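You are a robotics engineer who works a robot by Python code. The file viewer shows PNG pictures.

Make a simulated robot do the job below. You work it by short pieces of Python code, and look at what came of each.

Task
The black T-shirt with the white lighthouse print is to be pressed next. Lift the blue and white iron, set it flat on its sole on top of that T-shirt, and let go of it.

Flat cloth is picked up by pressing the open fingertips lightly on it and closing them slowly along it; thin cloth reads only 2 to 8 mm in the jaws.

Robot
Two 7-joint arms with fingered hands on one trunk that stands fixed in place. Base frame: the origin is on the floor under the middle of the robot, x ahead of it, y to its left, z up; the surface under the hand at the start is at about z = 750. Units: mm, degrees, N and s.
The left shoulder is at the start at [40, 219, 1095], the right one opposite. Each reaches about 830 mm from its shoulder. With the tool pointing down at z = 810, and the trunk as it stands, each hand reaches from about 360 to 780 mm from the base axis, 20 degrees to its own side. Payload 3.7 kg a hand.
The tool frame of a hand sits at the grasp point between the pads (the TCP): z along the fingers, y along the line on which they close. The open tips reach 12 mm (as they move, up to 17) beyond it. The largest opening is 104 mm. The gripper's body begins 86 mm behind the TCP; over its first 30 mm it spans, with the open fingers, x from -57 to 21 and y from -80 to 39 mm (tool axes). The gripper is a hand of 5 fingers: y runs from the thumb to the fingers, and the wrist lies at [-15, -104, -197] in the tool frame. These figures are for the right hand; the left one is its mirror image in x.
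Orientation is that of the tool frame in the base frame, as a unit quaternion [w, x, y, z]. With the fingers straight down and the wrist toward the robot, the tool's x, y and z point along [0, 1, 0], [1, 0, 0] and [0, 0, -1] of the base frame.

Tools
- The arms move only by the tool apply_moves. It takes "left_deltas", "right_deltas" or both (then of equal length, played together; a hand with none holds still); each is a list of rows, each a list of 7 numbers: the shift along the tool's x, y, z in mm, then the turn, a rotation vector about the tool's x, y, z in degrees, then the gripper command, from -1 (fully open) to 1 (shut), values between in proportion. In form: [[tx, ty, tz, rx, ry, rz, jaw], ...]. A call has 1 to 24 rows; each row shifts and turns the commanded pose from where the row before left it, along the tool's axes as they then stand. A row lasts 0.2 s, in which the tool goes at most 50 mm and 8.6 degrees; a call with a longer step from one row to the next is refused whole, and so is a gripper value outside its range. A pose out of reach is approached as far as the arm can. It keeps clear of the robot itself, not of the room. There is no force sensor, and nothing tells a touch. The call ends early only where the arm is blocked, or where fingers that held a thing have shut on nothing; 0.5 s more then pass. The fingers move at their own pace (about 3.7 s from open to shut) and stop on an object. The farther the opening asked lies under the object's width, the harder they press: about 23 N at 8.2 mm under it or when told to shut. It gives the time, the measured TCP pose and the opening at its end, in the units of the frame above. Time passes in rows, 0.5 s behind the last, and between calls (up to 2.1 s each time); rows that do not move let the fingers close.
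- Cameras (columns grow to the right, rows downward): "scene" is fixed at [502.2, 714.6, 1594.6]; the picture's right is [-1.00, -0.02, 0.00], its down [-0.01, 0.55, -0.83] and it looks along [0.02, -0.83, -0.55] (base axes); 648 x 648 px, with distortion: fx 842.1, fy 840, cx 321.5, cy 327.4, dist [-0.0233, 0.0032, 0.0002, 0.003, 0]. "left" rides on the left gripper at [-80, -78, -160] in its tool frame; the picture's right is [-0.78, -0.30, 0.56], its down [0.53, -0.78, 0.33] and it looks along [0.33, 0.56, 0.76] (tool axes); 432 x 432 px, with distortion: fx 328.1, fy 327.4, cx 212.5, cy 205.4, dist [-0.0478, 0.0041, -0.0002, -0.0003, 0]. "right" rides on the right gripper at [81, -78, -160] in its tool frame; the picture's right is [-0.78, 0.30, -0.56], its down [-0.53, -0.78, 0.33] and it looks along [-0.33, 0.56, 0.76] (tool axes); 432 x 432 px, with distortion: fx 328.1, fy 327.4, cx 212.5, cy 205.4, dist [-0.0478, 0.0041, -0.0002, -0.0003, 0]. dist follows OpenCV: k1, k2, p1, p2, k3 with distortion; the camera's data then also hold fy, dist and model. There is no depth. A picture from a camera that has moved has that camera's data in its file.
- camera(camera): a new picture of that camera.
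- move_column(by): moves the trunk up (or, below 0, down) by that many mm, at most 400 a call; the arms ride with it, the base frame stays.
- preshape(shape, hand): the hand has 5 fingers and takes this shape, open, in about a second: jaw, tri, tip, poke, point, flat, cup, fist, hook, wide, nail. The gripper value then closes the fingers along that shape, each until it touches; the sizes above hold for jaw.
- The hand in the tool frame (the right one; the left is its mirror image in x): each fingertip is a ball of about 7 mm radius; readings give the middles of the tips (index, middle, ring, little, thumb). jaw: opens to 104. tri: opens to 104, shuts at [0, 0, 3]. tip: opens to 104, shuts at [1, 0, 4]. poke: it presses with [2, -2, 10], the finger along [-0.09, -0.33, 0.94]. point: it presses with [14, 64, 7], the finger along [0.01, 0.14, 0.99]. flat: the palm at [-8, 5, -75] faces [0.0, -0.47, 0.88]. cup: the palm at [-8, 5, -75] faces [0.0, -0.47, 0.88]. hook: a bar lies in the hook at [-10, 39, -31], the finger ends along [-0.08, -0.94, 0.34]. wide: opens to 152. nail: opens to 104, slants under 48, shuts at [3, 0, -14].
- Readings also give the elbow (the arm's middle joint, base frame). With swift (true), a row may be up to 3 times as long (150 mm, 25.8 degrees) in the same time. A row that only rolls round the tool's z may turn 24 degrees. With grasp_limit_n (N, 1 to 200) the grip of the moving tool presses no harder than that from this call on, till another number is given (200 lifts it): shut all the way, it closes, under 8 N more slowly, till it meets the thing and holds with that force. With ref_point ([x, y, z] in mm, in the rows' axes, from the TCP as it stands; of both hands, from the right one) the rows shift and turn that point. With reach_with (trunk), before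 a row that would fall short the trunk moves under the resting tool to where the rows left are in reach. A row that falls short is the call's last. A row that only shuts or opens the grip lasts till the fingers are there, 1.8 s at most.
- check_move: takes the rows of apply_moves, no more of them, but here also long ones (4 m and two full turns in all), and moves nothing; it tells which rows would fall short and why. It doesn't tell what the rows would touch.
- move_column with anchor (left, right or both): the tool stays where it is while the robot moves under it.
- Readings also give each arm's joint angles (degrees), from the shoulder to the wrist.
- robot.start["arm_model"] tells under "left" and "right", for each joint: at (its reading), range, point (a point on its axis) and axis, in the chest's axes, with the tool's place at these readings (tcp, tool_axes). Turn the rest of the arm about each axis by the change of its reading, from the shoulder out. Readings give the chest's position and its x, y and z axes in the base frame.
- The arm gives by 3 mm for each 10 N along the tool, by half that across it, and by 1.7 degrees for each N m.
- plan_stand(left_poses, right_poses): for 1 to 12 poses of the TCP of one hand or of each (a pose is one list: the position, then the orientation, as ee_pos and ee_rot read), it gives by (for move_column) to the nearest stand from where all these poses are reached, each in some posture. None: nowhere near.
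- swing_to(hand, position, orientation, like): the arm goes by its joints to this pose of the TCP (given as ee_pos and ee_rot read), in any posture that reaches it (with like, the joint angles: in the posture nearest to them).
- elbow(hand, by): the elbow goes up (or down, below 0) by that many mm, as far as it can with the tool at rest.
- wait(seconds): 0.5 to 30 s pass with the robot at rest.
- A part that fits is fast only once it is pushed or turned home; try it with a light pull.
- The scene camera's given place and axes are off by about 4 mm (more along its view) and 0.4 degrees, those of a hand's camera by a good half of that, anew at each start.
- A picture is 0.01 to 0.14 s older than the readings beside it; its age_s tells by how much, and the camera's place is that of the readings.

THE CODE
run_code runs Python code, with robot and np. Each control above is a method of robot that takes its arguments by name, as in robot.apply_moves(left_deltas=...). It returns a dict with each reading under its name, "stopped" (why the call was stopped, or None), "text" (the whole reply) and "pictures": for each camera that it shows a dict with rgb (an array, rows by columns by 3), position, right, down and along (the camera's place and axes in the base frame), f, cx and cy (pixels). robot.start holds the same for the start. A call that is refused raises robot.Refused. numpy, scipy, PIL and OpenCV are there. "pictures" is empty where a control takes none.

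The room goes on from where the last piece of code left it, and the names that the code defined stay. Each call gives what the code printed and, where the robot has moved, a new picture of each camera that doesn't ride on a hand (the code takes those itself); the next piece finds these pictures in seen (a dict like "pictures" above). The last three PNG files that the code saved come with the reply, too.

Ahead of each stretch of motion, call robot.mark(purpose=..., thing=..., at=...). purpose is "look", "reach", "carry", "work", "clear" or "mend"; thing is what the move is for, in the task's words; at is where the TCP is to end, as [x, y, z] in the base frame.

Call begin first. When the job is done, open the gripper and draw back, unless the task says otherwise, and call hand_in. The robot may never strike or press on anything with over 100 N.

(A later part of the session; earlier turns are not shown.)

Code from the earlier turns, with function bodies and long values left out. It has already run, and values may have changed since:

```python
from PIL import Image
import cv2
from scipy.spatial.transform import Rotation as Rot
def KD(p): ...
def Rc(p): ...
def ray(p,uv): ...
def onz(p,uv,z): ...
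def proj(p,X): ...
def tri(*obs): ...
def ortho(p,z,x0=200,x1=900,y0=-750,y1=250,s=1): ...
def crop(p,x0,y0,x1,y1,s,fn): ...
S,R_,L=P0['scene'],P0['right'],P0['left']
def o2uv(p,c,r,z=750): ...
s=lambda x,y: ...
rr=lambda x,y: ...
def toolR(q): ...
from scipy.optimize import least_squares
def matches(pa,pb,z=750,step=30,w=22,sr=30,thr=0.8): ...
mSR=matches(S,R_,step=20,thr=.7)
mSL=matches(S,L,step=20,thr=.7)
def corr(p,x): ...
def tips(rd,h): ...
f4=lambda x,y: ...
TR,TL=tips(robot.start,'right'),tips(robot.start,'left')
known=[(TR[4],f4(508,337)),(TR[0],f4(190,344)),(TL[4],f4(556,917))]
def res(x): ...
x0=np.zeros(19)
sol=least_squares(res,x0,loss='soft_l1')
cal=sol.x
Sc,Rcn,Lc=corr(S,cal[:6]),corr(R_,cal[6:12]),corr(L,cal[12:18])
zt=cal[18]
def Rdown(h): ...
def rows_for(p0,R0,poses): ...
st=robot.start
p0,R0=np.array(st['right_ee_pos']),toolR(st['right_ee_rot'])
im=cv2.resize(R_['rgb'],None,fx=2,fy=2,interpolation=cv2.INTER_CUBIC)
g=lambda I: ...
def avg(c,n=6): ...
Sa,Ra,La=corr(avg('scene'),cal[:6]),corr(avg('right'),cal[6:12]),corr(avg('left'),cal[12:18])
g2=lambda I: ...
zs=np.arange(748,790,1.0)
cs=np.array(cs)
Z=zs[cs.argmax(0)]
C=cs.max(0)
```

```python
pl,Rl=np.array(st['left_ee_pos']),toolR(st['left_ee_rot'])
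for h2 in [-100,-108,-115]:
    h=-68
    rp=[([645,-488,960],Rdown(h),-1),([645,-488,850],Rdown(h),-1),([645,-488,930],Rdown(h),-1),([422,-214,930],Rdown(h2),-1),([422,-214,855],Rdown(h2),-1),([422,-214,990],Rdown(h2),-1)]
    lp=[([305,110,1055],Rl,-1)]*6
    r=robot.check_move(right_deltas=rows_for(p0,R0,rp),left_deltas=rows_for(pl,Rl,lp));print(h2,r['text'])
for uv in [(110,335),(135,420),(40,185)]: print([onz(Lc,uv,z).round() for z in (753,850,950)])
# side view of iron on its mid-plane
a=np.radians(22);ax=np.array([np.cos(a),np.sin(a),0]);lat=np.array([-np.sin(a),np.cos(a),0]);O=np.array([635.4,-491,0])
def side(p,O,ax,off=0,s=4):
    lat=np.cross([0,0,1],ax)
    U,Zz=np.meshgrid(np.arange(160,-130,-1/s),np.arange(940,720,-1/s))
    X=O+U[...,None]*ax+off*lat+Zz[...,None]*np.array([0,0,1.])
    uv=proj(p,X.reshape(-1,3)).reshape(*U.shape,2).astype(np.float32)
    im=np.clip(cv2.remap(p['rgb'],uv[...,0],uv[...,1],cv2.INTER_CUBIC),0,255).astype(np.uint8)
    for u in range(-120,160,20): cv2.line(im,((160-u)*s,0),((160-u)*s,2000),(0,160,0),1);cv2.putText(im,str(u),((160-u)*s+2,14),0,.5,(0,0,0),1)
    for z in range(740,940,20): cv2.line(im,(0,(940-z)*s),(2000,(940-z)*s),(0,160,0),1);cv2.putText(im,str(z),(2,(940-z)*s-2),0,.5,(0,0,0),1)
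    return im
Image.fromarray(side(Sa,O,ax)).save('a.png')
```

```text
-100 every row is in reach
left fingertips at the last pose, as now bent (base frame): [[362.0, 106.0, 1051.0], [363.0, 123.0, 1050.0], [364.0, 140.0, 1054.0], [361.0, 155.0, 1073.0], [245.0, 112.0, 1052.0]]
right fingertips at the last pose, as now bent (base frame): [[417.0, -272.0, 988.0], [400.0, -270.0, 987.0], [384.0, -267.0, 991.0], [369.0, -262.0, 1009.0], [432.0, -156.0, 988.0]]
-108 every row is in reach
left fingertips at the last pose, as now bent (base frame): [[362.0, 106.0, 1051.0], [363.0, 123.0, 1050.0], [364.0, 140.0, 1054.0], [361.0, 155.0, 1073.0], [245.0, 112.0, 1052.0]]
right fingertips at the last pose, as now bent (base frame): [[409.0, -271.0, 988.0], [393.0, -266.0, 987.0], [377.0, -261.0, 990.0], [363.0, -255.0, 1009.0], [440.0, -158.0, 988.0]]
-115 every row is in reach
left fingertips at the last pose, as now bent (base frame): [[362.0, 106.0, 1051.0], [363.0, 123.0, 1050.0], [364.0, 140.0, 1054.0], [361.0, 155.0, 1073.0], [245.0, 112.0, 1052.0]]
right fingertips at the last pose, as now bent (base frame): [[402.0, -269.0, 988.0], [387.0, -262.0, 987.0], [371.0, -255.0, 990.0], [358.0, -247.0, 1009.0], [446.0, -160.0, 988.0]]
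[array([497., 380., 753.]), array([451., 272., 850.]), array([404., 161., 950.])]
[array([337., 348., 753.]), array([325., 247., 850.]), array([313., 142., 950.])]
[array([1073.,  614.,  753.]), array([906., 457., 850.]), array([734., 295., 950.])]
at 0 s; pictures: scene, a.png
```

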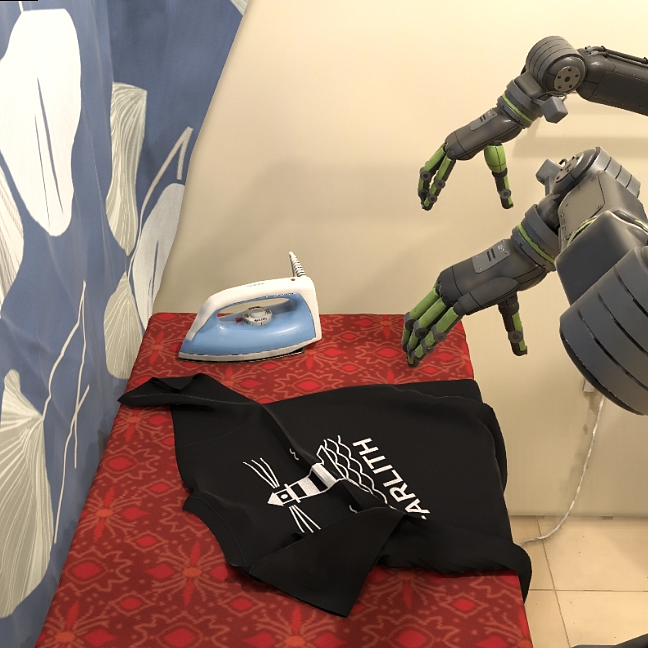

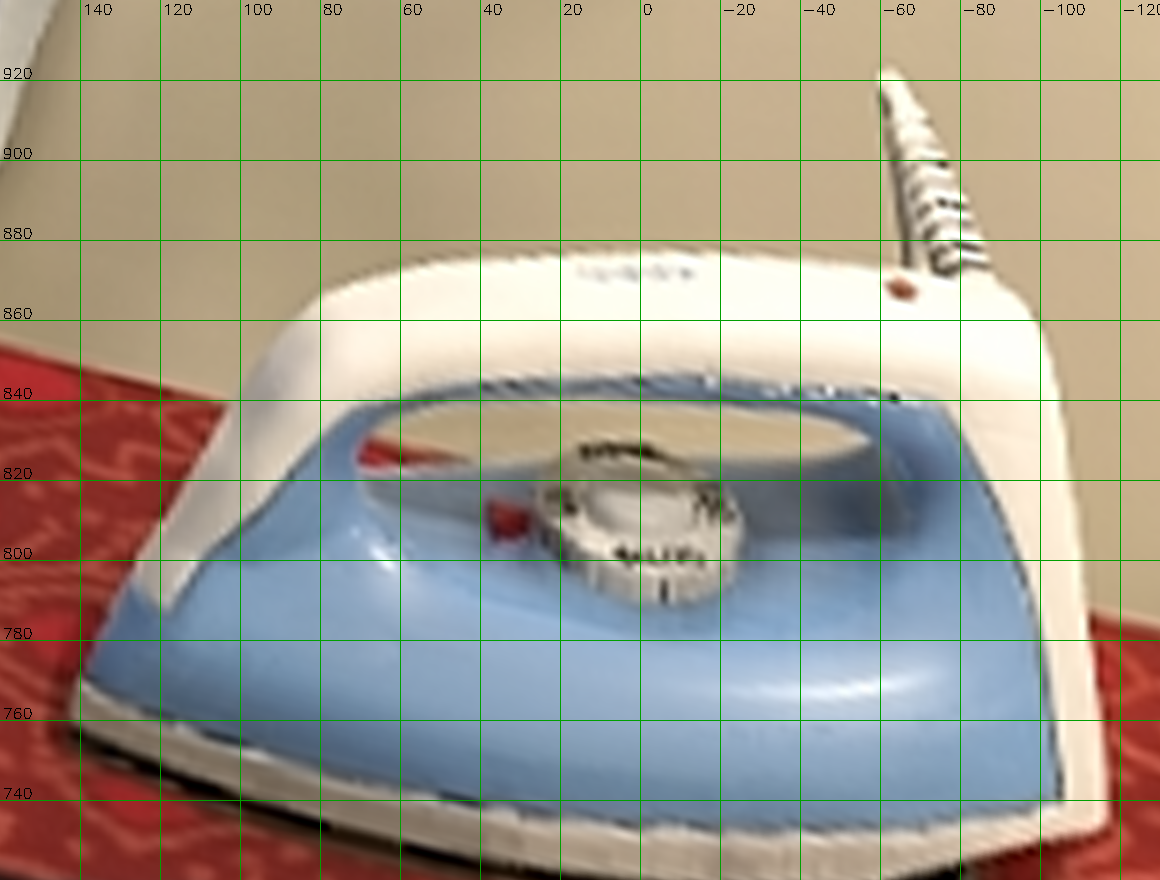

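```python
def bez(P,n,ease=True):
    P=np.array(P,float);t=np.linspace(0,1,400)[:,None]
    from math import comb
    k=len(P)-1;C=sum(comb(k,i)*t**i*(1-t)**(k-i)*P[i] for i in range(k+1))
    d=np.r_[0,np.cumsum(np.linalg.norm(np.diff(C,axis=0),axis=1))];d/=d[-1]
    u=np.arange(1,n+1)/n
    if ease: u=u*u*(3-2*u)
    return np.c_[[np.interp(u,d,C[:,i]) for i in range(3)]].T,u
def show(r):
    print(r['stopped'],r['time_s'])
    for k in ['right_ee_pos','right_ee_rot','right_opening','right_fingertips','right_joint angles','right_elbow','left_ee_pos','chest position']: print(k,r.get(k))
G=O+10*ax
pre=np.array([G[0],G[1],930])
C,u=bez([p0,[630,-485,1050],pre],14)
robot.mark(purpose='reach',thing='blue and white iron',at=[float(G[0]),float(G[1]),848.])
r=robot.apply_moves(right_deltas=rows_for(p0,R0,[(c,Rdown(-68*t),-1+0.5*t) for c,t in zip(C,u)]));show(r)
cp,cR=pre,Rdown(-68)
R1=corr(robot.camera(camera='right')['pictures']['right'],cal[6:12])
crop(R1,0,0,432,432,3,'r.png')
```

```text
None 3.9
right_ee_pos [644.6, -488.3, 931.6]
right_ee_rot [-0.001, 0.982, 0.19, 0.0]
right_opening 78.0
right_fingertips [[6.5, 46.5, 4.0], [-11.0, 45.9, 3.6], [-27.0, 47.5, 0.3], [-42.0, 44.5, -13.1], [0.2, -47.4, 2.6]]
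right_joint angles [77.3, 33.5, -42.5, 45.2, 18.1, -92.8, 62.0]
right_elbow [310.7, -382.6, 1049.9]
left_ee_pos [358.5, -51.2, 1053.3]
chest position [2.6, -2.0, 1093.2]
at 4 s; pictures: scene, r.png
```

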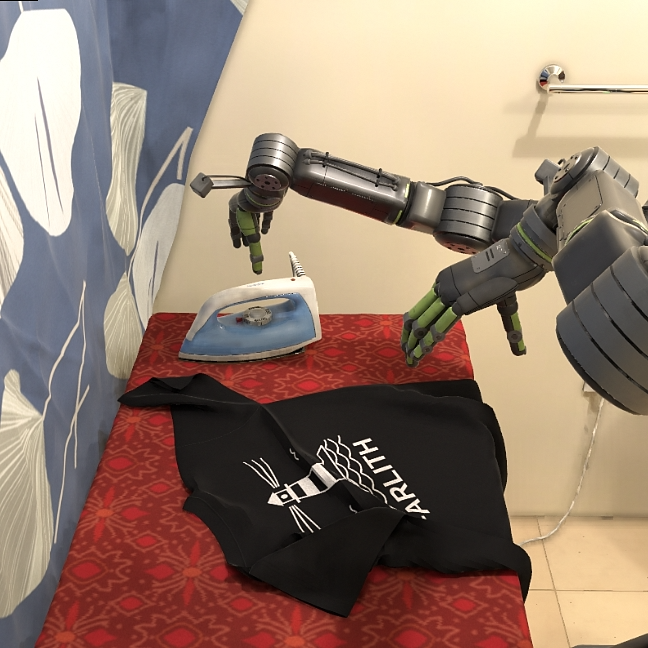

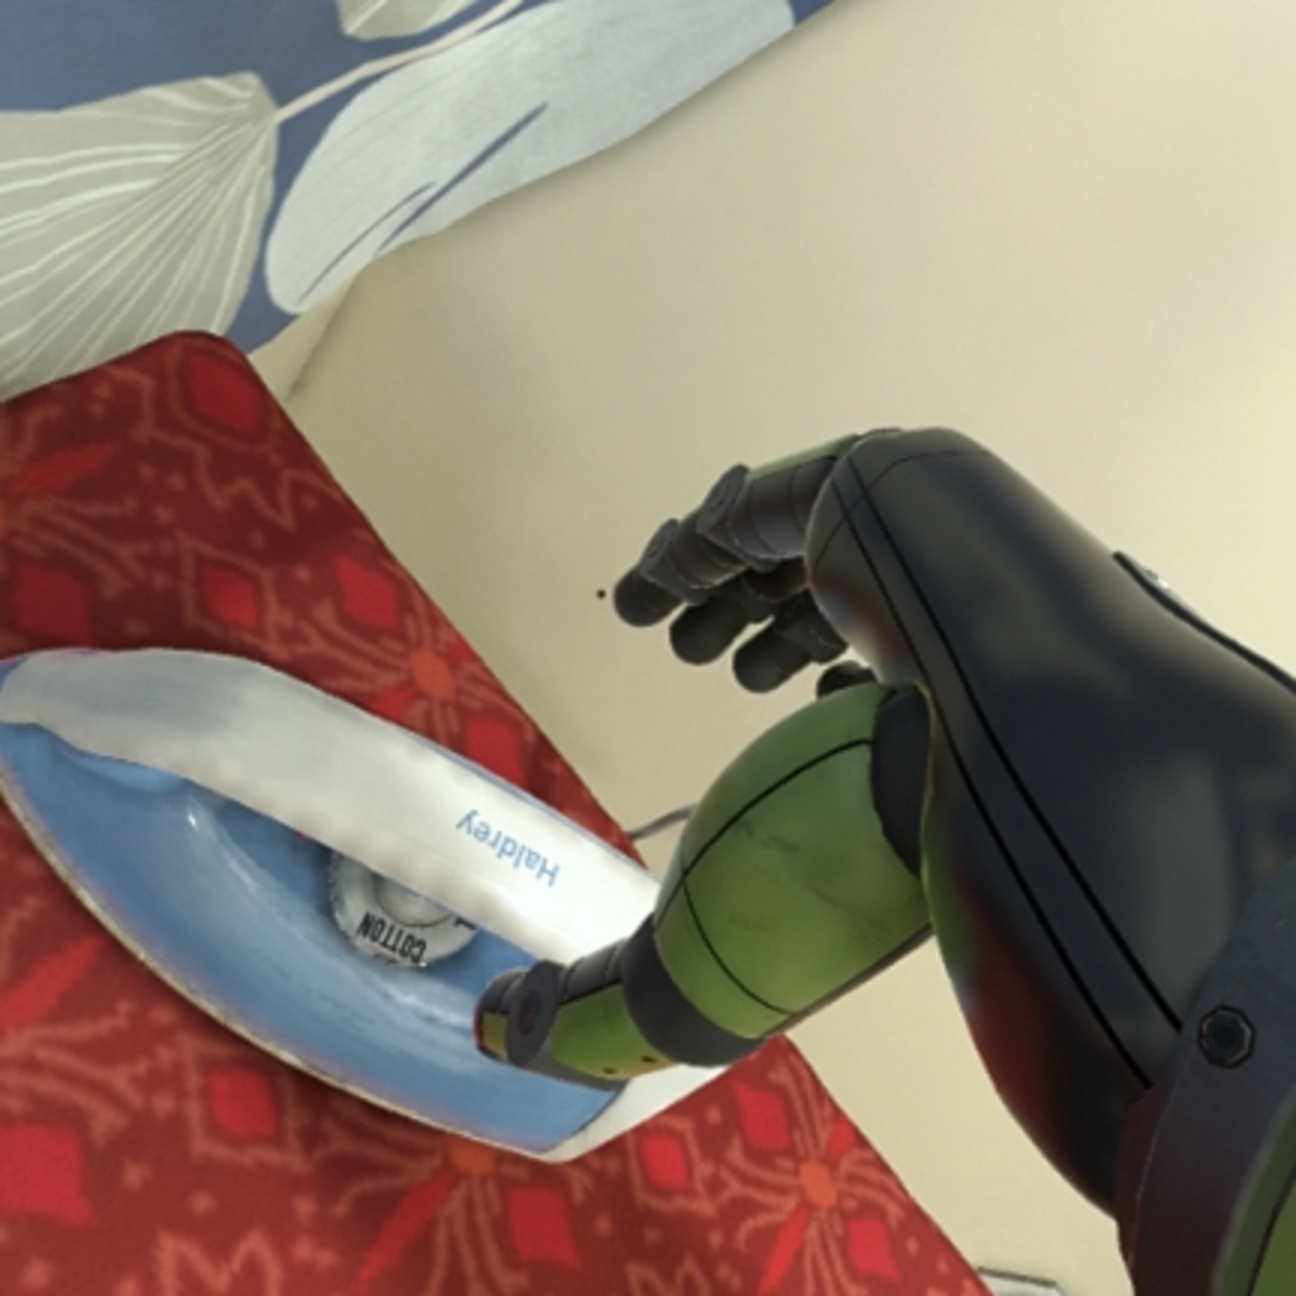

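```python
t3=lambda x,y:((x+.5)/3-.5,(y+.5)/3-.5)
print('logo',tri((Sc,s(635,388)),(Rcn,rr(605,372)),(R1,t3(510,850))))
print('cotton',tri((Sc,s(665,598)),(Rcn,rr(402,455)),(R1,t3(392,940))))
print('bluec',tri((Sc,s(995,700)),(Rcn,rr(212,786)),(R1,t3(545,1150))))
def loc(X): d=X-O;return np.round([d@ax,d@lat,X[2]],1)
print('logo ends',loc(onz(R1,t3(555,878),872)),loc(onz(R1,t3(463,824),872)))
for uv in [(330,697),(450,757),(550,812),(640,866)]: print('far',loc(onz(R1,t3(*uv),858)))
for uv in [(220,793),(320,843),(450,910),(550,963)]: print('near',loc(onz(R1,t3(*uv),858)))
def top(p,z,s=4):
    U,V=np.meshgrid(np.arange(160,-130,-1/s),np.arange(-70,70,1/s))
    X=O+U[...,None]*ax+V[...,None]*lat+np.array([0,0,z])
    uv=proj(p,X.reshape(-1,3)).reshape(*U.shape,2).astype(np.float32)
    im=np.clip(cv2.remap(p['rgb'],uv[...,0],uv[...,1],cv2.INTER_CUBIC),0,255).astype(np.uint8)
    cv2.line(im,(0,70*s),(2000,70*s),(0,200,0),1);cv2.line(im,(160*s,0),(160*s,2000),(0,200,0),1);return im
Image.fromarray(np.vstack([top(R1,858),top(Ra,858)])).save('a.png')
```

```text
logo (array([ 637. , -492.3,  870.6]), [1.3, 1.4, 1.6])
cotton (array([ 630.1, -473.1,  813.5]), [1.7, 1.7, 2.1])
bluec (array([ 537. , -475.9,  778.3]), [1.3, 2.9, 3.1])
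logo ends [-12.3  -2.  872. ] [ 16.4  -2.8 872. ]
far [ 58.1 -20.1 858. ]
far [ 22.7 -22.4 858. ]
far [-10.3 -23.1 858. ]
far [-43.  -22.5 858. ]
near [ 69.4  14.2 858. ]
near [ 43.1  13.7 858. ]
near [  5.7  13.6 858. ]
near [-26.  14. 858.]
at 4 s; pictures: a.png
```

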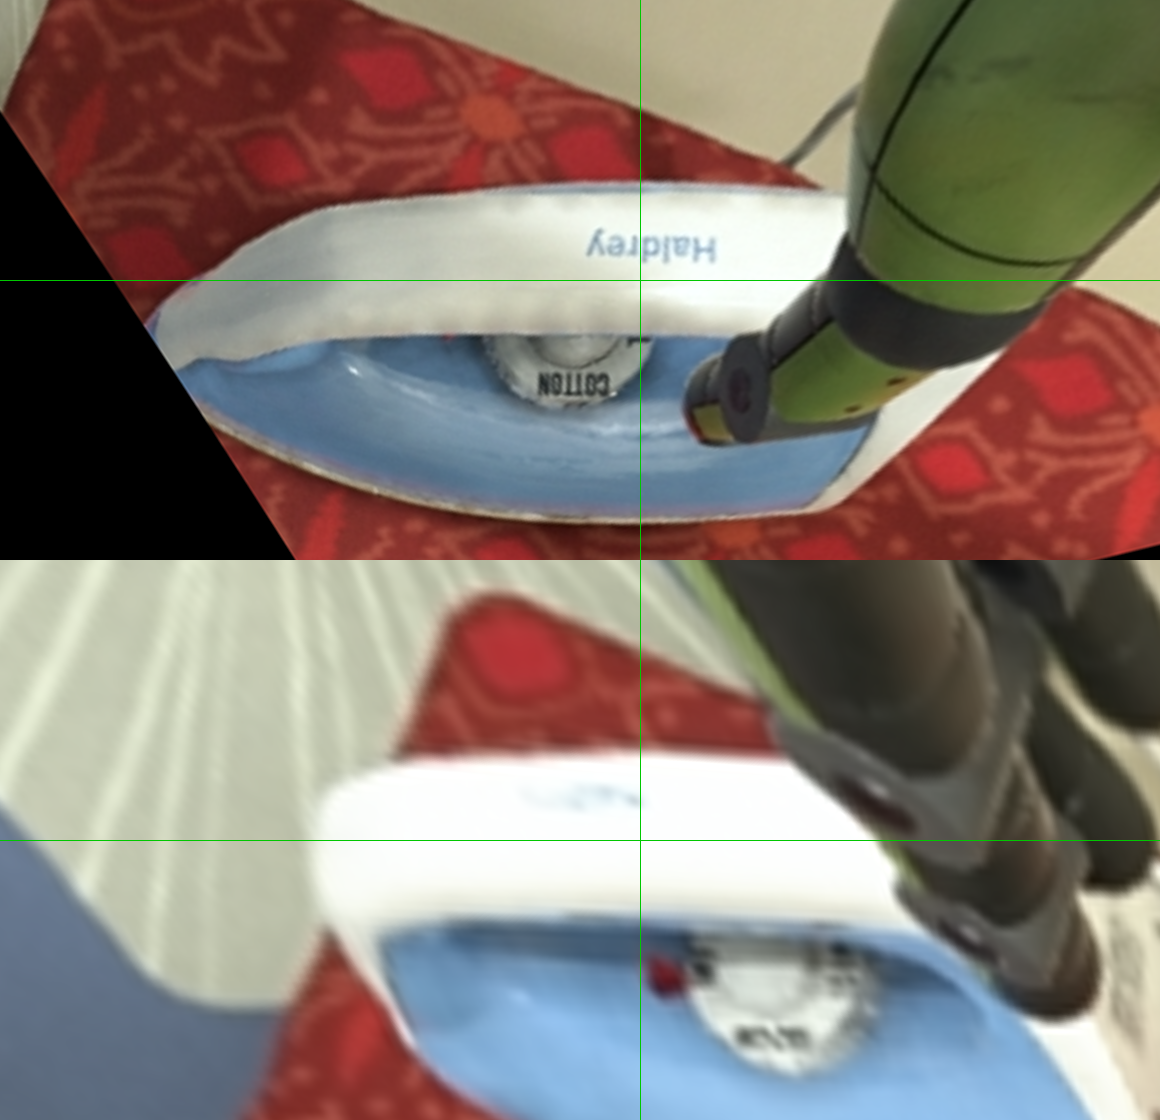

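```python
Gp=O+11*ax-2.5*lat+np.array([0,0,845.])
C,u=bez([cp,Gp],6)
robot.mark(purpose='reach',thing='blue and white iron',at=[float(v) for v in Gp])
r=robot.apply_moves(right_deltas=rows_for(cp,cR,[(c,cR,-0.5+0.2*t) for c,t in zip(C,u)]+[(Gp,cR,1),(Gp,cR,1)]));show(r)
cp=Gp;rg=r
R2=corr(robot.camera(camera='right')['pictures']['right'],cal[6:12])
crop(R2,0,0,432,432,2,'r.png')
S2=corr(robot.camera(camera='scene')['pictures']['scene'],cal[:6]);crop(S2,150,200,350,400,5,'s.png')
```

```text
None 9.0
right_ee_pos [646.5, -489.7, 846.6]
right_ee_rot [-0.002, 0.982, 0.19, 0.0]
right_opening 15.3
right_fingertips [[6.0, 13.0, 3.6], [-11.0, 10.8, 3.2], [-27.0, 13.5, 0.0], [-43.2, 17.6, -12.5], [0.7, -17.7, 2.1]]
right_joint angles [69.5, 33.6, -44.5, 44.0, 19.4, -84.7, 67.3]
right_elbow [298.5, -384.3, 1011.3]
left_ee_pos [358.9, -51.6, 1053.2]
chest position [2.9, -1.7, 1094.0]
at 9 s; pictures: scene, r.png, s.png
```

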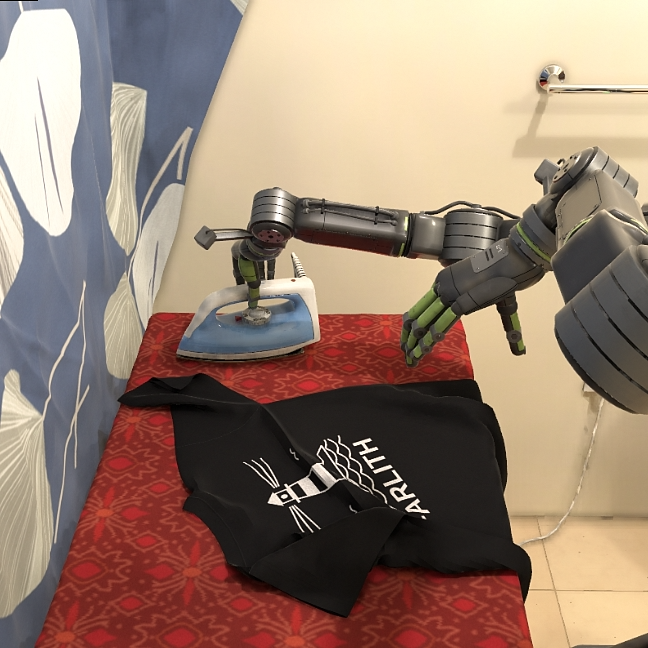

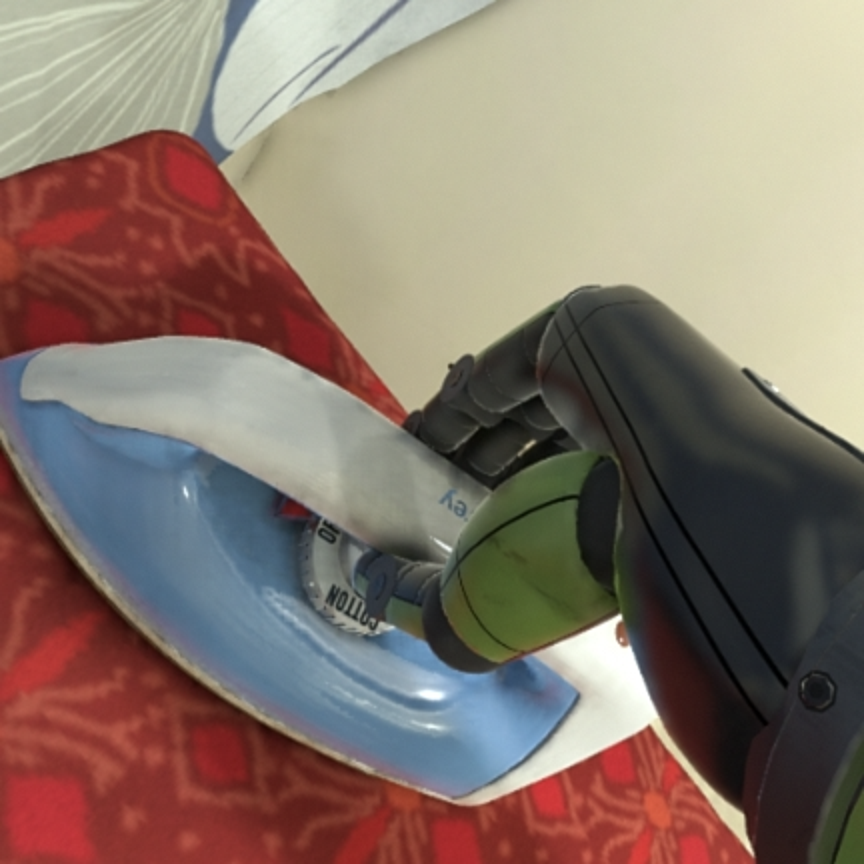

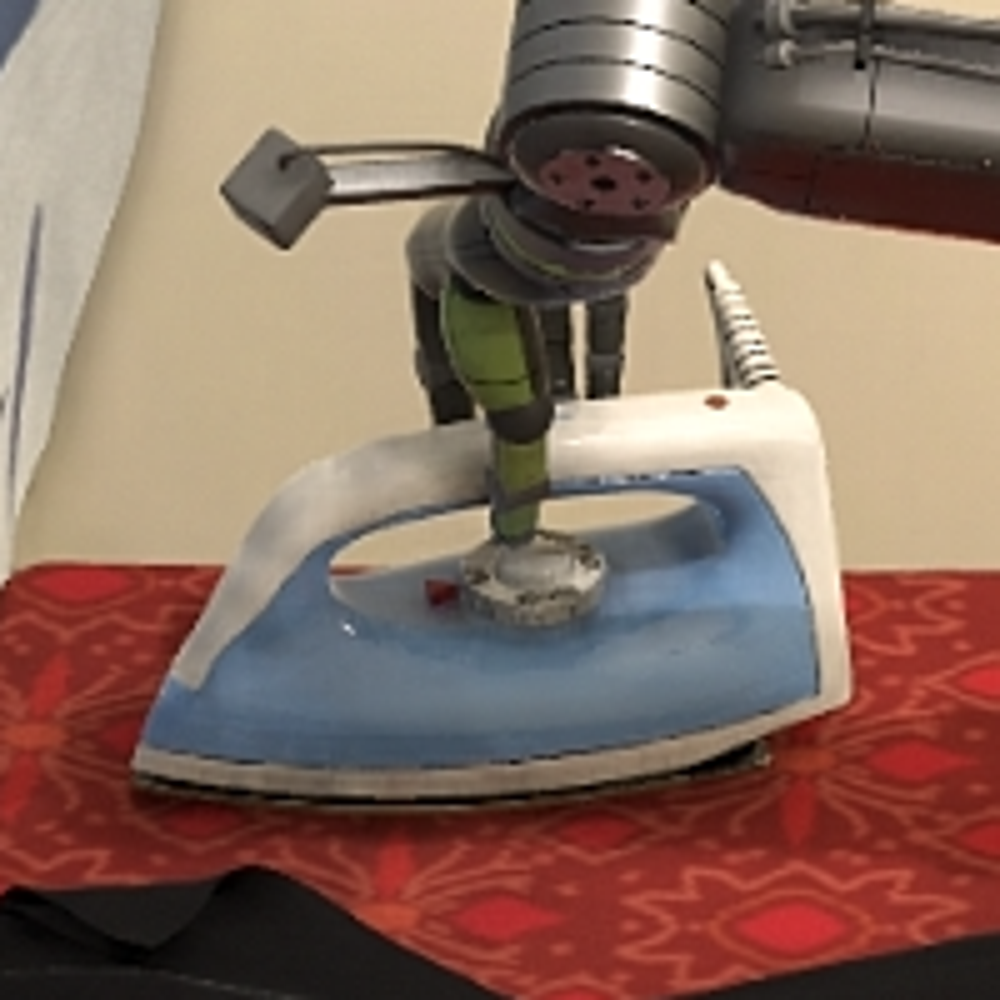

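```python
up=cp+[0,0,70]
C,u=bez([cp,up],6)
robot.mark(purpose='carry',thing='blue and white iron',at=[424,-216,851])
r=robot.apply_moves(right_deltas=rows_for(cp,cR,[(c,cR,1) for c in C]));show(r)
cp=up;r3=r
R3=corr(robot.camera(camera='right')['pictures']['right'],cal[6:12])
crop(R3,0,0,432,432,2,'r.png')
S3=corr(robot.camera(camera='scene')['pictures']['scene'],cal[:6]);crop(S3,150,180,350,380,5,'s.png')
```

```text
None 11.2
right_ee_pos [647.6, -489.2, 917.3]
right_ee_rot [-0.002, 0.982, 0.191, 0.0]
right_opening 15.2
right_fingertips [[6.0, 13.0, 3.6], [-11.0, 10.8, 3.2], [-27.0, 13.5, 0.0], [-42.0, 17.7, -11.1], [0.7, -17.7, 2.1]]
right_joint angles [75.9, 33.9, -43.3, 45.5, 19.1, -91.5, 63.2]
right_elbow [305.3, -385.5, 1042.8]
left_ee_pos [358.9, -51.5, 1053.1]
chest position [3.0, -1.7, 1094.0]
at 11 s; pictures: scene, r.png, s.png
```

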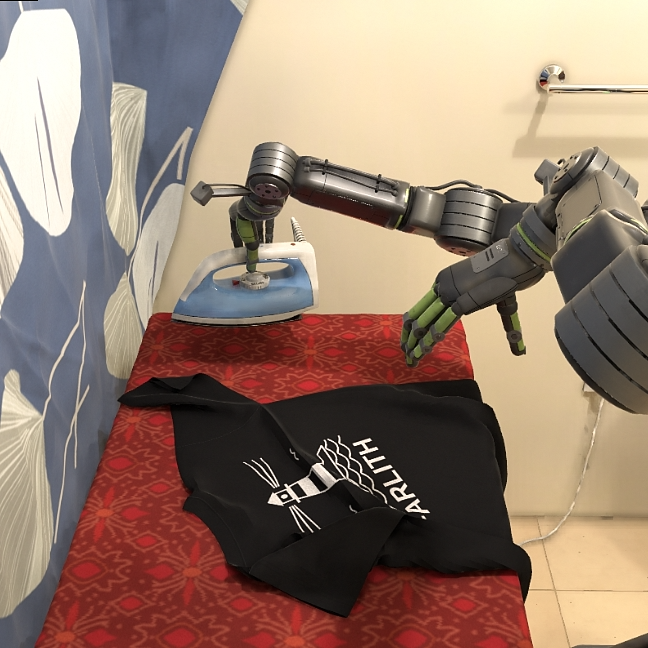

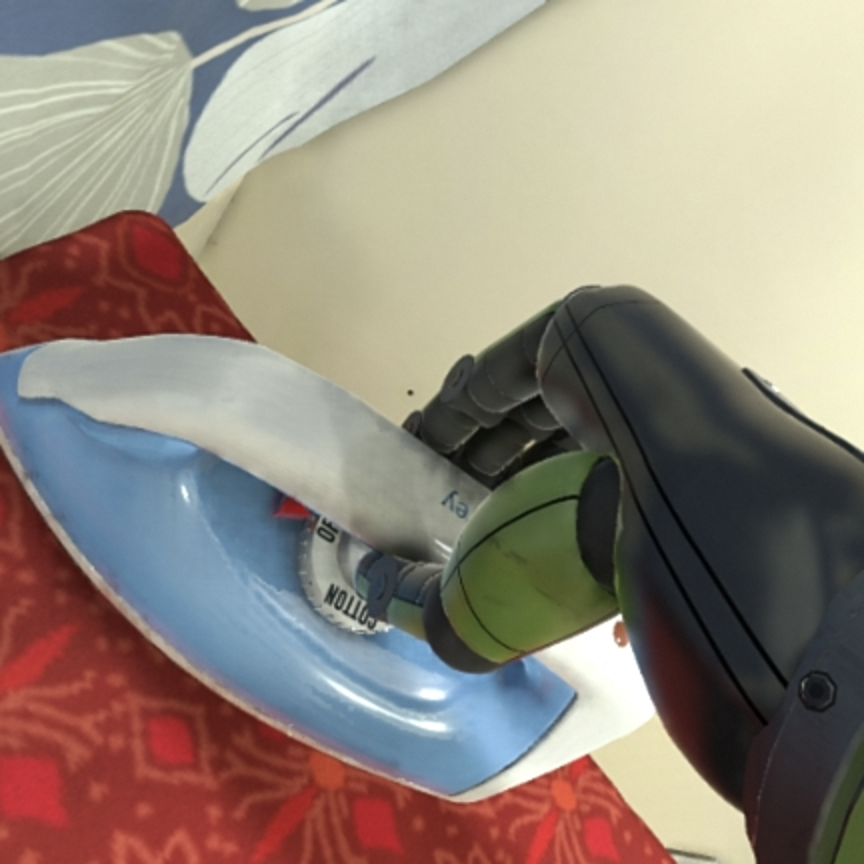

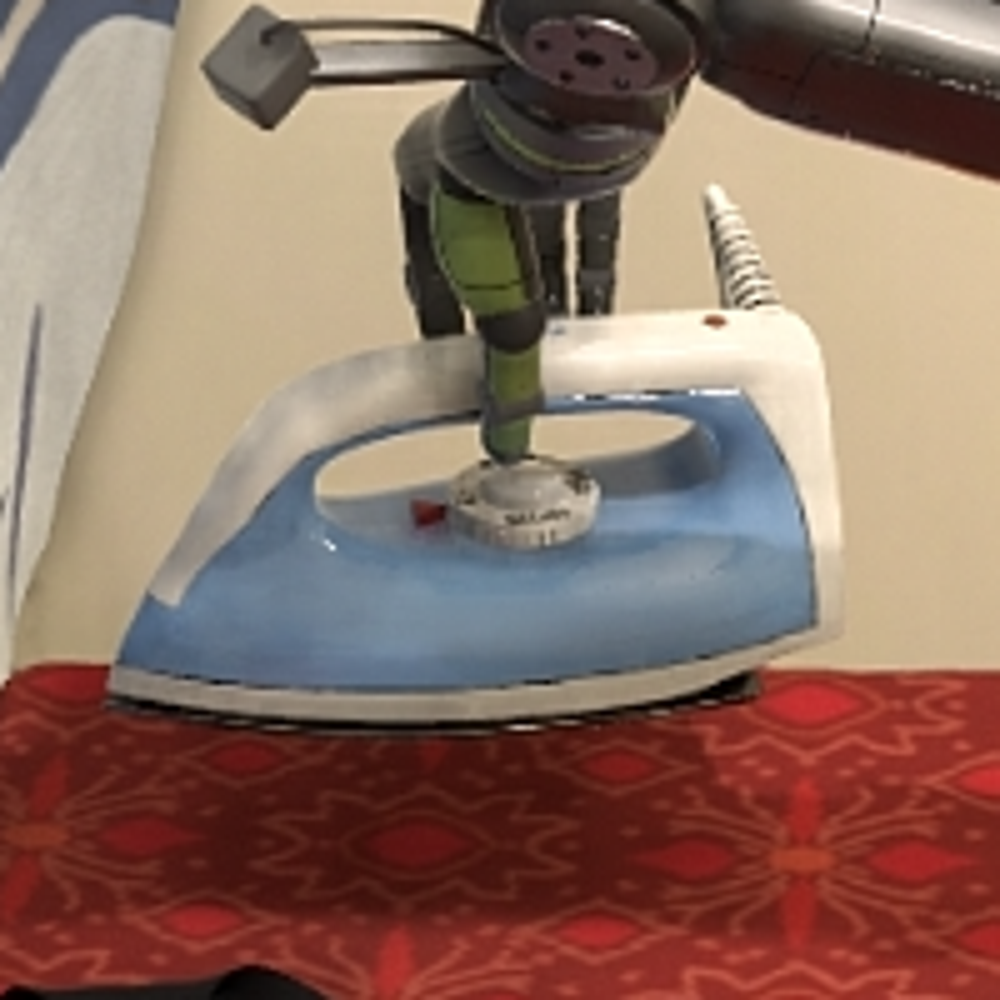

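```python
s5=lambda x,y:(150+(x+.5)/5-.5,180+(y+.5)/5-.5); t2=lambda x,y:((x+.5)/2-.5,(y+.5)/2-.5)
F={'cotton':([(Sc,s(665,598)),(R1,t3(392,940))],[(S3,s5(538,517)),(R3,t2(353,607))]),
'bluec':([(Sc,s(995,700)),(R1,t3(547,1150))],[(S3,s5(817,626)),(R3,t2(457,795))]),
'nosew':([(Sc,s(248,725)),(R1,t3(0,720))],[(S3,s5(179,606)),(R3,t2(20,397))]),
'lamp':([(Sc,s(857,357))],[(S3,s5(714,321)),(R3,t2(620,633))]),
'red':([(Sc,s(535,598))],[(S3,s5(429,513)),(R3,t2(292,508))]),
'bluet':([(Sc,s(897,437))],[(S3,s5(741,392)),(R3,t2(577,695))])}
X0=np.array([tri(*v[1])[0] for v in F.values()]);print([tri(*v[1]) for v in F.values()])
c0=np.array(rg['right_ee_pos'])
def res2(x):
    Rm=Rot.from_rotvec(np.radians(x[3:6])).as_matrix();X=x[6:].reshape(-1,3);e=[]
    for Xi,(a_,b_) in zip(X,F.values()):
        for p,uv in a_: e+=list(proj(p,Xi)[0]-uv)
        for p,uv in b_: e+=list(proj(p,Rm@(Xi-c0)+c0+x[:3])[0]-uv)
    return np.array(e)
so=least_squares(res2,np.r_[0,0,70,0,0,0,(X0-[0,0,70]).ravel()],loss='soft_l1')
w=so.x[3:6];print(so.x[:6].round(2),'roll',w@ax,'pitch',w@lat,np.abs(so.fun).max(), 'hand',np.array(r3['right_ee_pos'])-c0)
print(so.fun.round(1))
```

```text
[(array([ 632.3, -475.4,  882.7]), [1.6, 1.6]), (array([ 538.6, -474.3,  843.4]), [0.9, 0.9]), (array([ 748. , -439.7,  871. ]), [2.8, 2.8]), (array([ 574.2, -517.9,  933.5]), [0.8, 0.8]), (array([ 670. , -482.5,  879.8]), [2.3, 2.3]), (array([ 564.8, -500.7,  916.4]), [0.7, 0.7])]
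[ 1.41 -1.47 70.68  3.32 -1.51 -1.86] roll 2.5116547688294313 pitch -2.6486005875172958 3.3927151430212916 hand [ 1.1  0.5 70.7]
[-1.2  0.2  0.5  0.1 -1.6  0.7  0.3  0.3  0.5 -0.4  0.1  0.1  0.3 -0.7
 -0.8 -0.1 -2.2 -0.3  0.3  0.6 -3.4  0.   0.2  0.2  0.2  0.3 -0.7  0.5
  0.3 -0.  -1.4 -0.  -2.2  0.8  0.8  0.4 -0.2  0.7 -0.3  0.4  0.5 -0. ]
at 11 s; pictures: none, as the robot has not moved
```

```python
def refit(p):
    p=dict(p);m=matches(Sc,p,z=zt,step=12,w=18,sr=12,thr=.6)
    X=np.array([onz(Sc,a_,zt) for a_,b_ in m]);U=np.array([b_ for a_,b_ in m])
    so=least_squares(lambda x:np.r_[(proj(corr(p,x),X)-U).ravel(),x/[3,3,3,.3,.3,.3]],np.zeros(6),loss='soft_l1')
    print(len(m),so.x.round(2),np.median(np.abs(so.fun)));return so.x
d1,d3=refit(R1),refit(R3)
for dd in [d3,(d1+d3)/2]:
    R1c,R3c=corr(R1,dd),corr(R3,dd)
    sub=lambda p:R1c if p is R1 else R3c if p is R3 else p
    F0=F;F={k:tuple([(sub(p),uv) for p,uv in q] for q in v) for k,v in F0.items()}
    so=least_squares(res2,np.r_[0,0,70,0,0,0,(X0-[0,0,70]).ravel()],loss='soft_l1')
    w=so.x[3:6];print(so.x[:6].round(2),'roll',w@ax,'pitch',w@lat,np.abs(so.fun).max());print(so.x[6:].reshape(-1,3).round(1))
    F=F0
```

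```text
74 [ 0.24  2.79 -0.67  0.24  0.06  0.2 ] 0.1824820192008758
36 [ 1.82  3.1  -0.46  0.27  0.01  0.09] 0.26692154809637714
[ 0.86 -1.48 70.89  3.07 -1.83 -1.8 ] roll 2.15657375162821 pitch -2.846949944348475 1.7689198143169165
[[ 627.7 -472.4  814.5]
 [ 532.8 -476.9  779.5]
 [ 742.3 -436.2  794.5]
 [ 574.4 -511.7  870.3]
 [ 665.6 -478.8  810.1]
 [ 563.4 -497.   852.4]]
[ 1.05 -1.53 70.46  3.15 -1.78 -1.81] roll 2.25491951102518 pitch -2.8325136590646025 1.4039626604483146
[[ 628.1 -471.9  814.7]
 [ 533.4 -476.5  779.6]
 [ 742.5 -435.4  795.3]
 [ 574.5 -511.7  870. ]
 [ 666.  -478.2  810.4]
 [ 563.6 -496.9  852.2]]
at 11 s; pictures: none, as the robot has not moved
```

```python
print('sleeve',tri((Sc,o2uv(S,667,168)),(Rcn,o2uv(R_,630,152))),tri((Sc,o2uv(S,655,92)),(Rcn,o2uv(R_,622,88))))
Rf=Rot.from_euler('z',-39,degrees=True).as_matrix()@Rot.from_rotvec(-np.radians([3.1,-1.8,-1.8])).as_matrix()@cR
dv=Rot.from_matrix(cR.T@Rf).as_rotvec()
tgt=np.array([411,-208,876.])
n=20
C,u=bez([cp,[600,-440,945],[411,-208,950],[411,-208,935],tgt],n)
def sm(t): t=np.clip(t,0,1);return t*t*(3-2*t)
rp=[(c,cR@Rot.from_rotvec(dv*sm((i+1)/(n-3))).as_matrix(),1) for i,c in enumerate(C)]
lt=np.array([305,110,1055.])
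lp=[(pl+(lt-pl)*sm((i+1)/12),Rl,-1) for i in range(n)]
rrw,lrw=rows_for(cp,cR,rp),rows_for(pl,Rl,lp)
print(C.round())
ck=robot.check_move(right_deltas=rrw,left_deltas=lrw);print(ck['text'])
if ck['text'].startswith('every row'):
    robot.mark(purpose='carry',thing='blue and white iron',at=[411,-208,850])
    r=robot.apply_moves(right_deltas=rrw,left_deltas=lrw);show(r);r4=r
    cp,cR=tgt,Rf
    R4=corr(robot.camera(camera='right')['pictures']['right'],cal[6:12]);crop(R4,0,0,432,432,2,'r.png')
    S4=corr(robot.camera(camera='scene')['pictures']['scene'],cal[:6]);crop(S4,270,320,520,540,4,'s.png')
    L4=corr(robot.camera(camera='left')['pictures']['left'],cal[12:18]);crop(L4,0,0,432,432,2,'l.png')
```

```text
sleeve (array([ 723.1, -376.9,  774.1]), [2.7, 2.7]) (array([ 796.7, -370.9,  767.8]), [0.1, 0.1])
[[ 645. -487.  916.]
 [ 639. -481.  919.]
 [ 631. -472.  922.]
 [ 620. -459.  926.]
 [ 606. -443.  929.]
 [ 590. -425.  932.]
 [ 573. -404.  935.]
 [ 555. -383.  937.]
 [ 536. -360.  938.]
 [ 517. -337.  939.]
 [ 497. -313.  939.]
 [ 478. -290.  939.]
 [ 460. -268.  937.]
 [ 444. -248.  933.]
 [ 429. -230.  926.]
 [ 418. -216.  916.]
 [ 412. -209.  900.]
 [ 411. -208.  887.]
 [ 411. -208.  879.]
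 [ 411. -208.  876.]]
every row is in reach
left fingertips at the last pose, as now bent (base frame): [[363.0, 106.0, 1052.0], [364.0, 123.0, 1051.0], [365.0, 140.0, 1055.0], [362.0, 155.0, 1074.0], [246.0, 112.0, 1053.0]]
right fingertips at the last pose, as now bent (base frame): [[413.0, -222.0, 873.0], [398.0, -215.0, 875.0], [381.0, -215.0, 879.0], [367.0, -214.0, 891.0], [417.0, -191.0, 874.0]]
None 16.6
right_ee_pos [410.4, -207.3, 876.6]
right_ee_rot [0.019, 0.991, -0.132, -0.029]
right_opening 14.4
right_fingertips [[4.8, 12.2, 4.3], [-10.7, 10.2, 4.2], [-28.0, 13.7, -0.9], [-42.6, 19.4, -12.1], [0.0, -18.0, 1.4]]
right_joint angles [115.1, 22.7, -127.3, 102.7, 106.6, -99.9, 171.8]
right_elbow [314.2, -327.7, 1206.3]
left_ee_pos [305.1, 111.7, 1054.8]
chest position [1.7, -0.2, 1094.3]
at 17 s; pictures: scene, r.png, s.png, l.png
```

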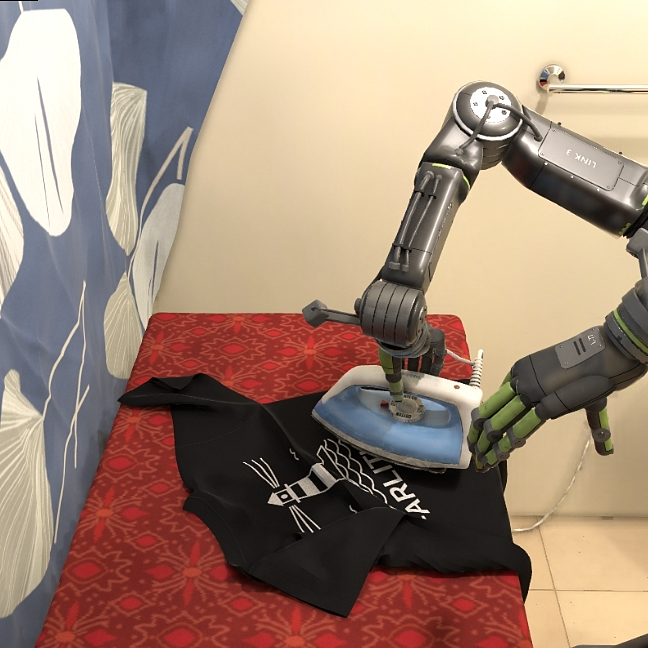

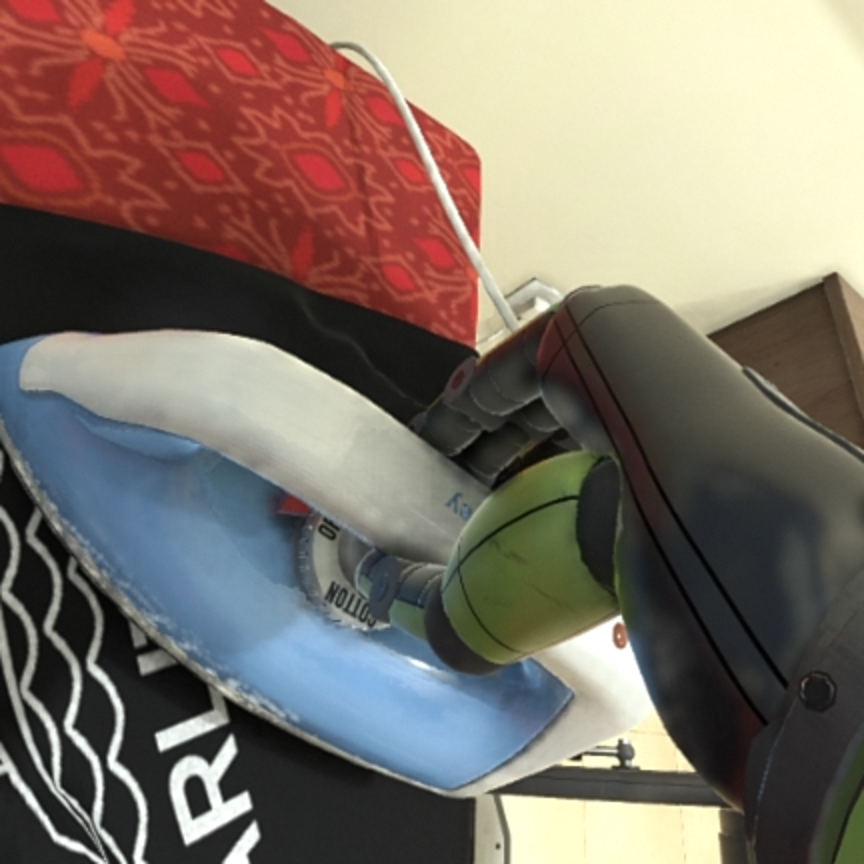

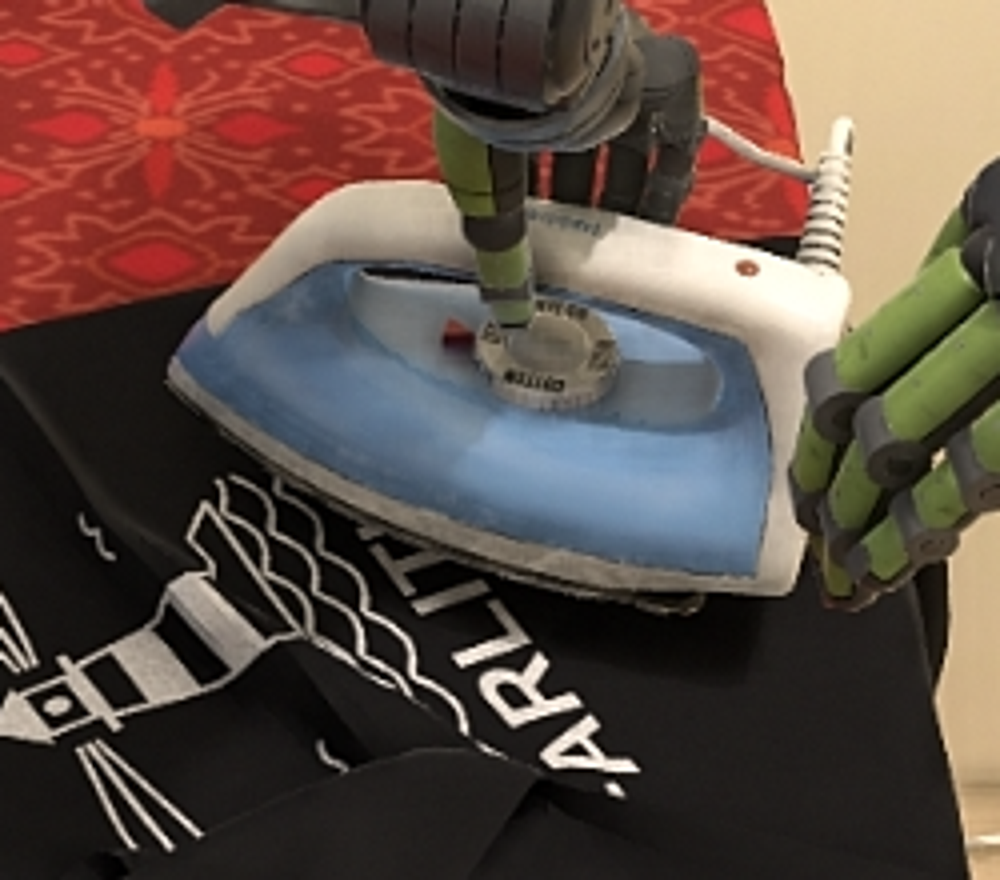

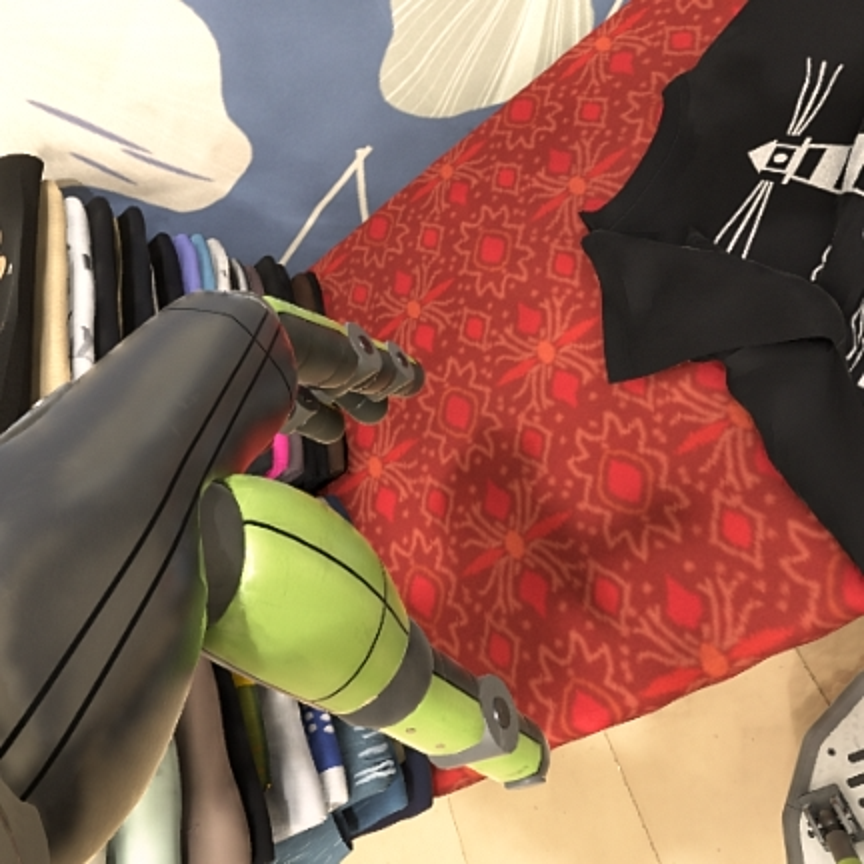

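```python
XM=so.x[6:].reshape(-1,3).copy()
s4=lambda x,y:(270+(x+.5)/4-.5,320+(y+.5)/4-.5)
sole=np.array([O+u_*ax+(v_-3)*lat+[0,0,zt] for u_,v_ in [(142,0),(-63,55),(-63,-55),(20,52),(20,-52)]])
def ironpose(obs,init):
    def f(x):
        Rm=Rot.from_rotvec(np.radians(x[3:6])).as_matrix();Y=(XM-c0)@Rm.T+x[:3];e=[]
        for k,(p,U) in enumerate(obs):
            if k==1: p=corr(p,x[6:12])
            for y,uv in zip(Y,U):
                if uv is not None: e+=list(proj(p,y)[0]-uv)
        return np.r_[e,x[6:12]/[3,3,3,.3,.3,.3]]
    q=least_squares(f,np.r_[init,0,0,-39,np.zeros(6)],loss='soft_l1');Rm=Rot.from_rotvec(np.radians(q.x[3:6])).as_matrix()
    print(q.x.round(2),np.abs(q.fun).max(),'up',Rm[:,2].round(3),'tilt',np.degrees(np.arccos(Rm[2,2])));print(((sole-c0)@Rm.T+q.x[:3]).round(1));return q.x,Rm
x4,Rm4=ironpose([(S4,[s4(535,382),s4(756,577),s4(213,337),s4(748,268),s4(458,336),s4(744,341)]),(R4,[t2(353,603),t2(449,791),t2(21,389),t2(620,635),t2(294,505),t2(573,696)])],[410,-207,876])
lo=np.array([411,-208,848.])
print(robot.check_move(right_deltas=rows_for(cp,cR,[(lo,cR,1),(lo+[0,0,60],cR,-.5),(lo+[0,0,140],cR,-.5)]))['text'])
```

```text
[ 4.0947e+02 -2.1212e+02  8.7662e+02 -1.3400e+00 -1.3900e+00 -3.9200e+01
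  1.0100e+00  7.4000e-01  8.7000e-01  6.0000e-02 -3.0000e-02  3.0000e-02] 1.940884593770022 up [-0.015  0.03   0.999] tilt 1.8973839386348679
[[ 536.2 -253.7  785.9]
 [ 356.7 -140.6  779.9]
 [ 324.1 -245.7  782.5]
 [ 435.  -168.   781.9]
 [ 404.3 -267.3  784.4]]
every row is in reach
right fingertips at the last pose, as now bent (base frame): [[412.0, -221.0, 985.0], [398.0, -215.0, 986.0], [380.0, -214.0, 991.0], [365.0, -215.0, 1004.0], [416.0, -191.0, 986.0]]
at 17 s; pictures: scene
```

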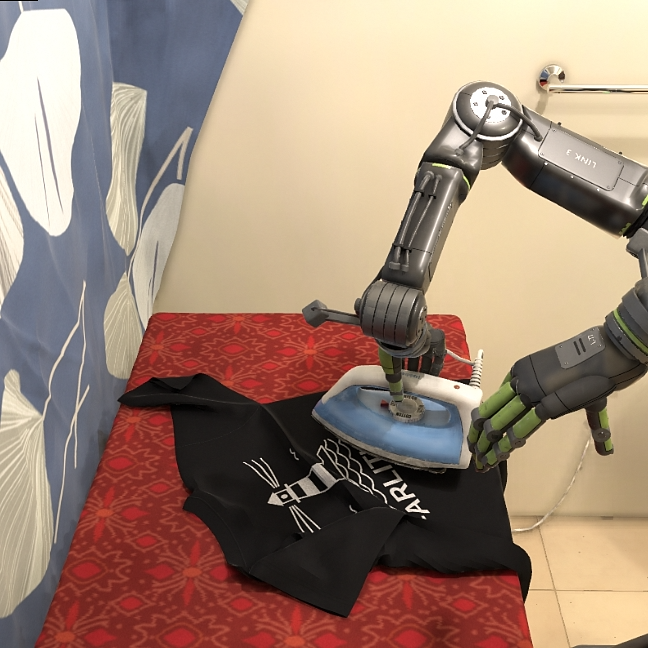

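```python
lo=np.array([411,-208,849.]);wv=np.radians([1.4,0.8,0.5])
C,u=bez([cp,lo],6)
rp=[(c,Rot.from_rotvec(wv*sm(t*1.5)).as_matrix()@cR,1) for c,t in zip(C,u)]
robot.mark(purpose='carry',thing='blue and white iron',at=[411,-208,849])
r=robot.apply_moves(right_deltas=rows_for(cp,cR,rp));show(r)
cp,cR=lo,rp[-1][1]
R5=corr(robot.camera(camera='right')['pictures']['right'],cal[6:12]);crop(R5,0,0,432,432,2,'r.png')
S5=corr(robot.camera(camera='scene')['pictures']['scene'],cal[:6]);crop(S5,270,320,520,540,4,'s.png')
```

```text
None 18.4
right_ee_pos [411.3, -209.0, 849.8]
right_ee_rot [0.006, 0.991, -0.129, -0.034]
right_opening 14.4
right_fingertips [[4.8, 12.2, 4.3], [-10.7, 10.2, 4.2], [-28.0, 13.7, -0.9], [-43.3, 18.1, -12.2], [0.0, -18.0, 1.4]]
right_joint angles [112.0, 23.3, -128.0, 102.4, 104.5, -97.0, 171.8]
right_elbow [321.2, -329.9, 1194.7]
left_ee_pos [305.1, 111.7, 1054.8]
chest position [1.6, -0.1, 1094.3]
at 18 s; pictures: scene, r.png, s.png
```

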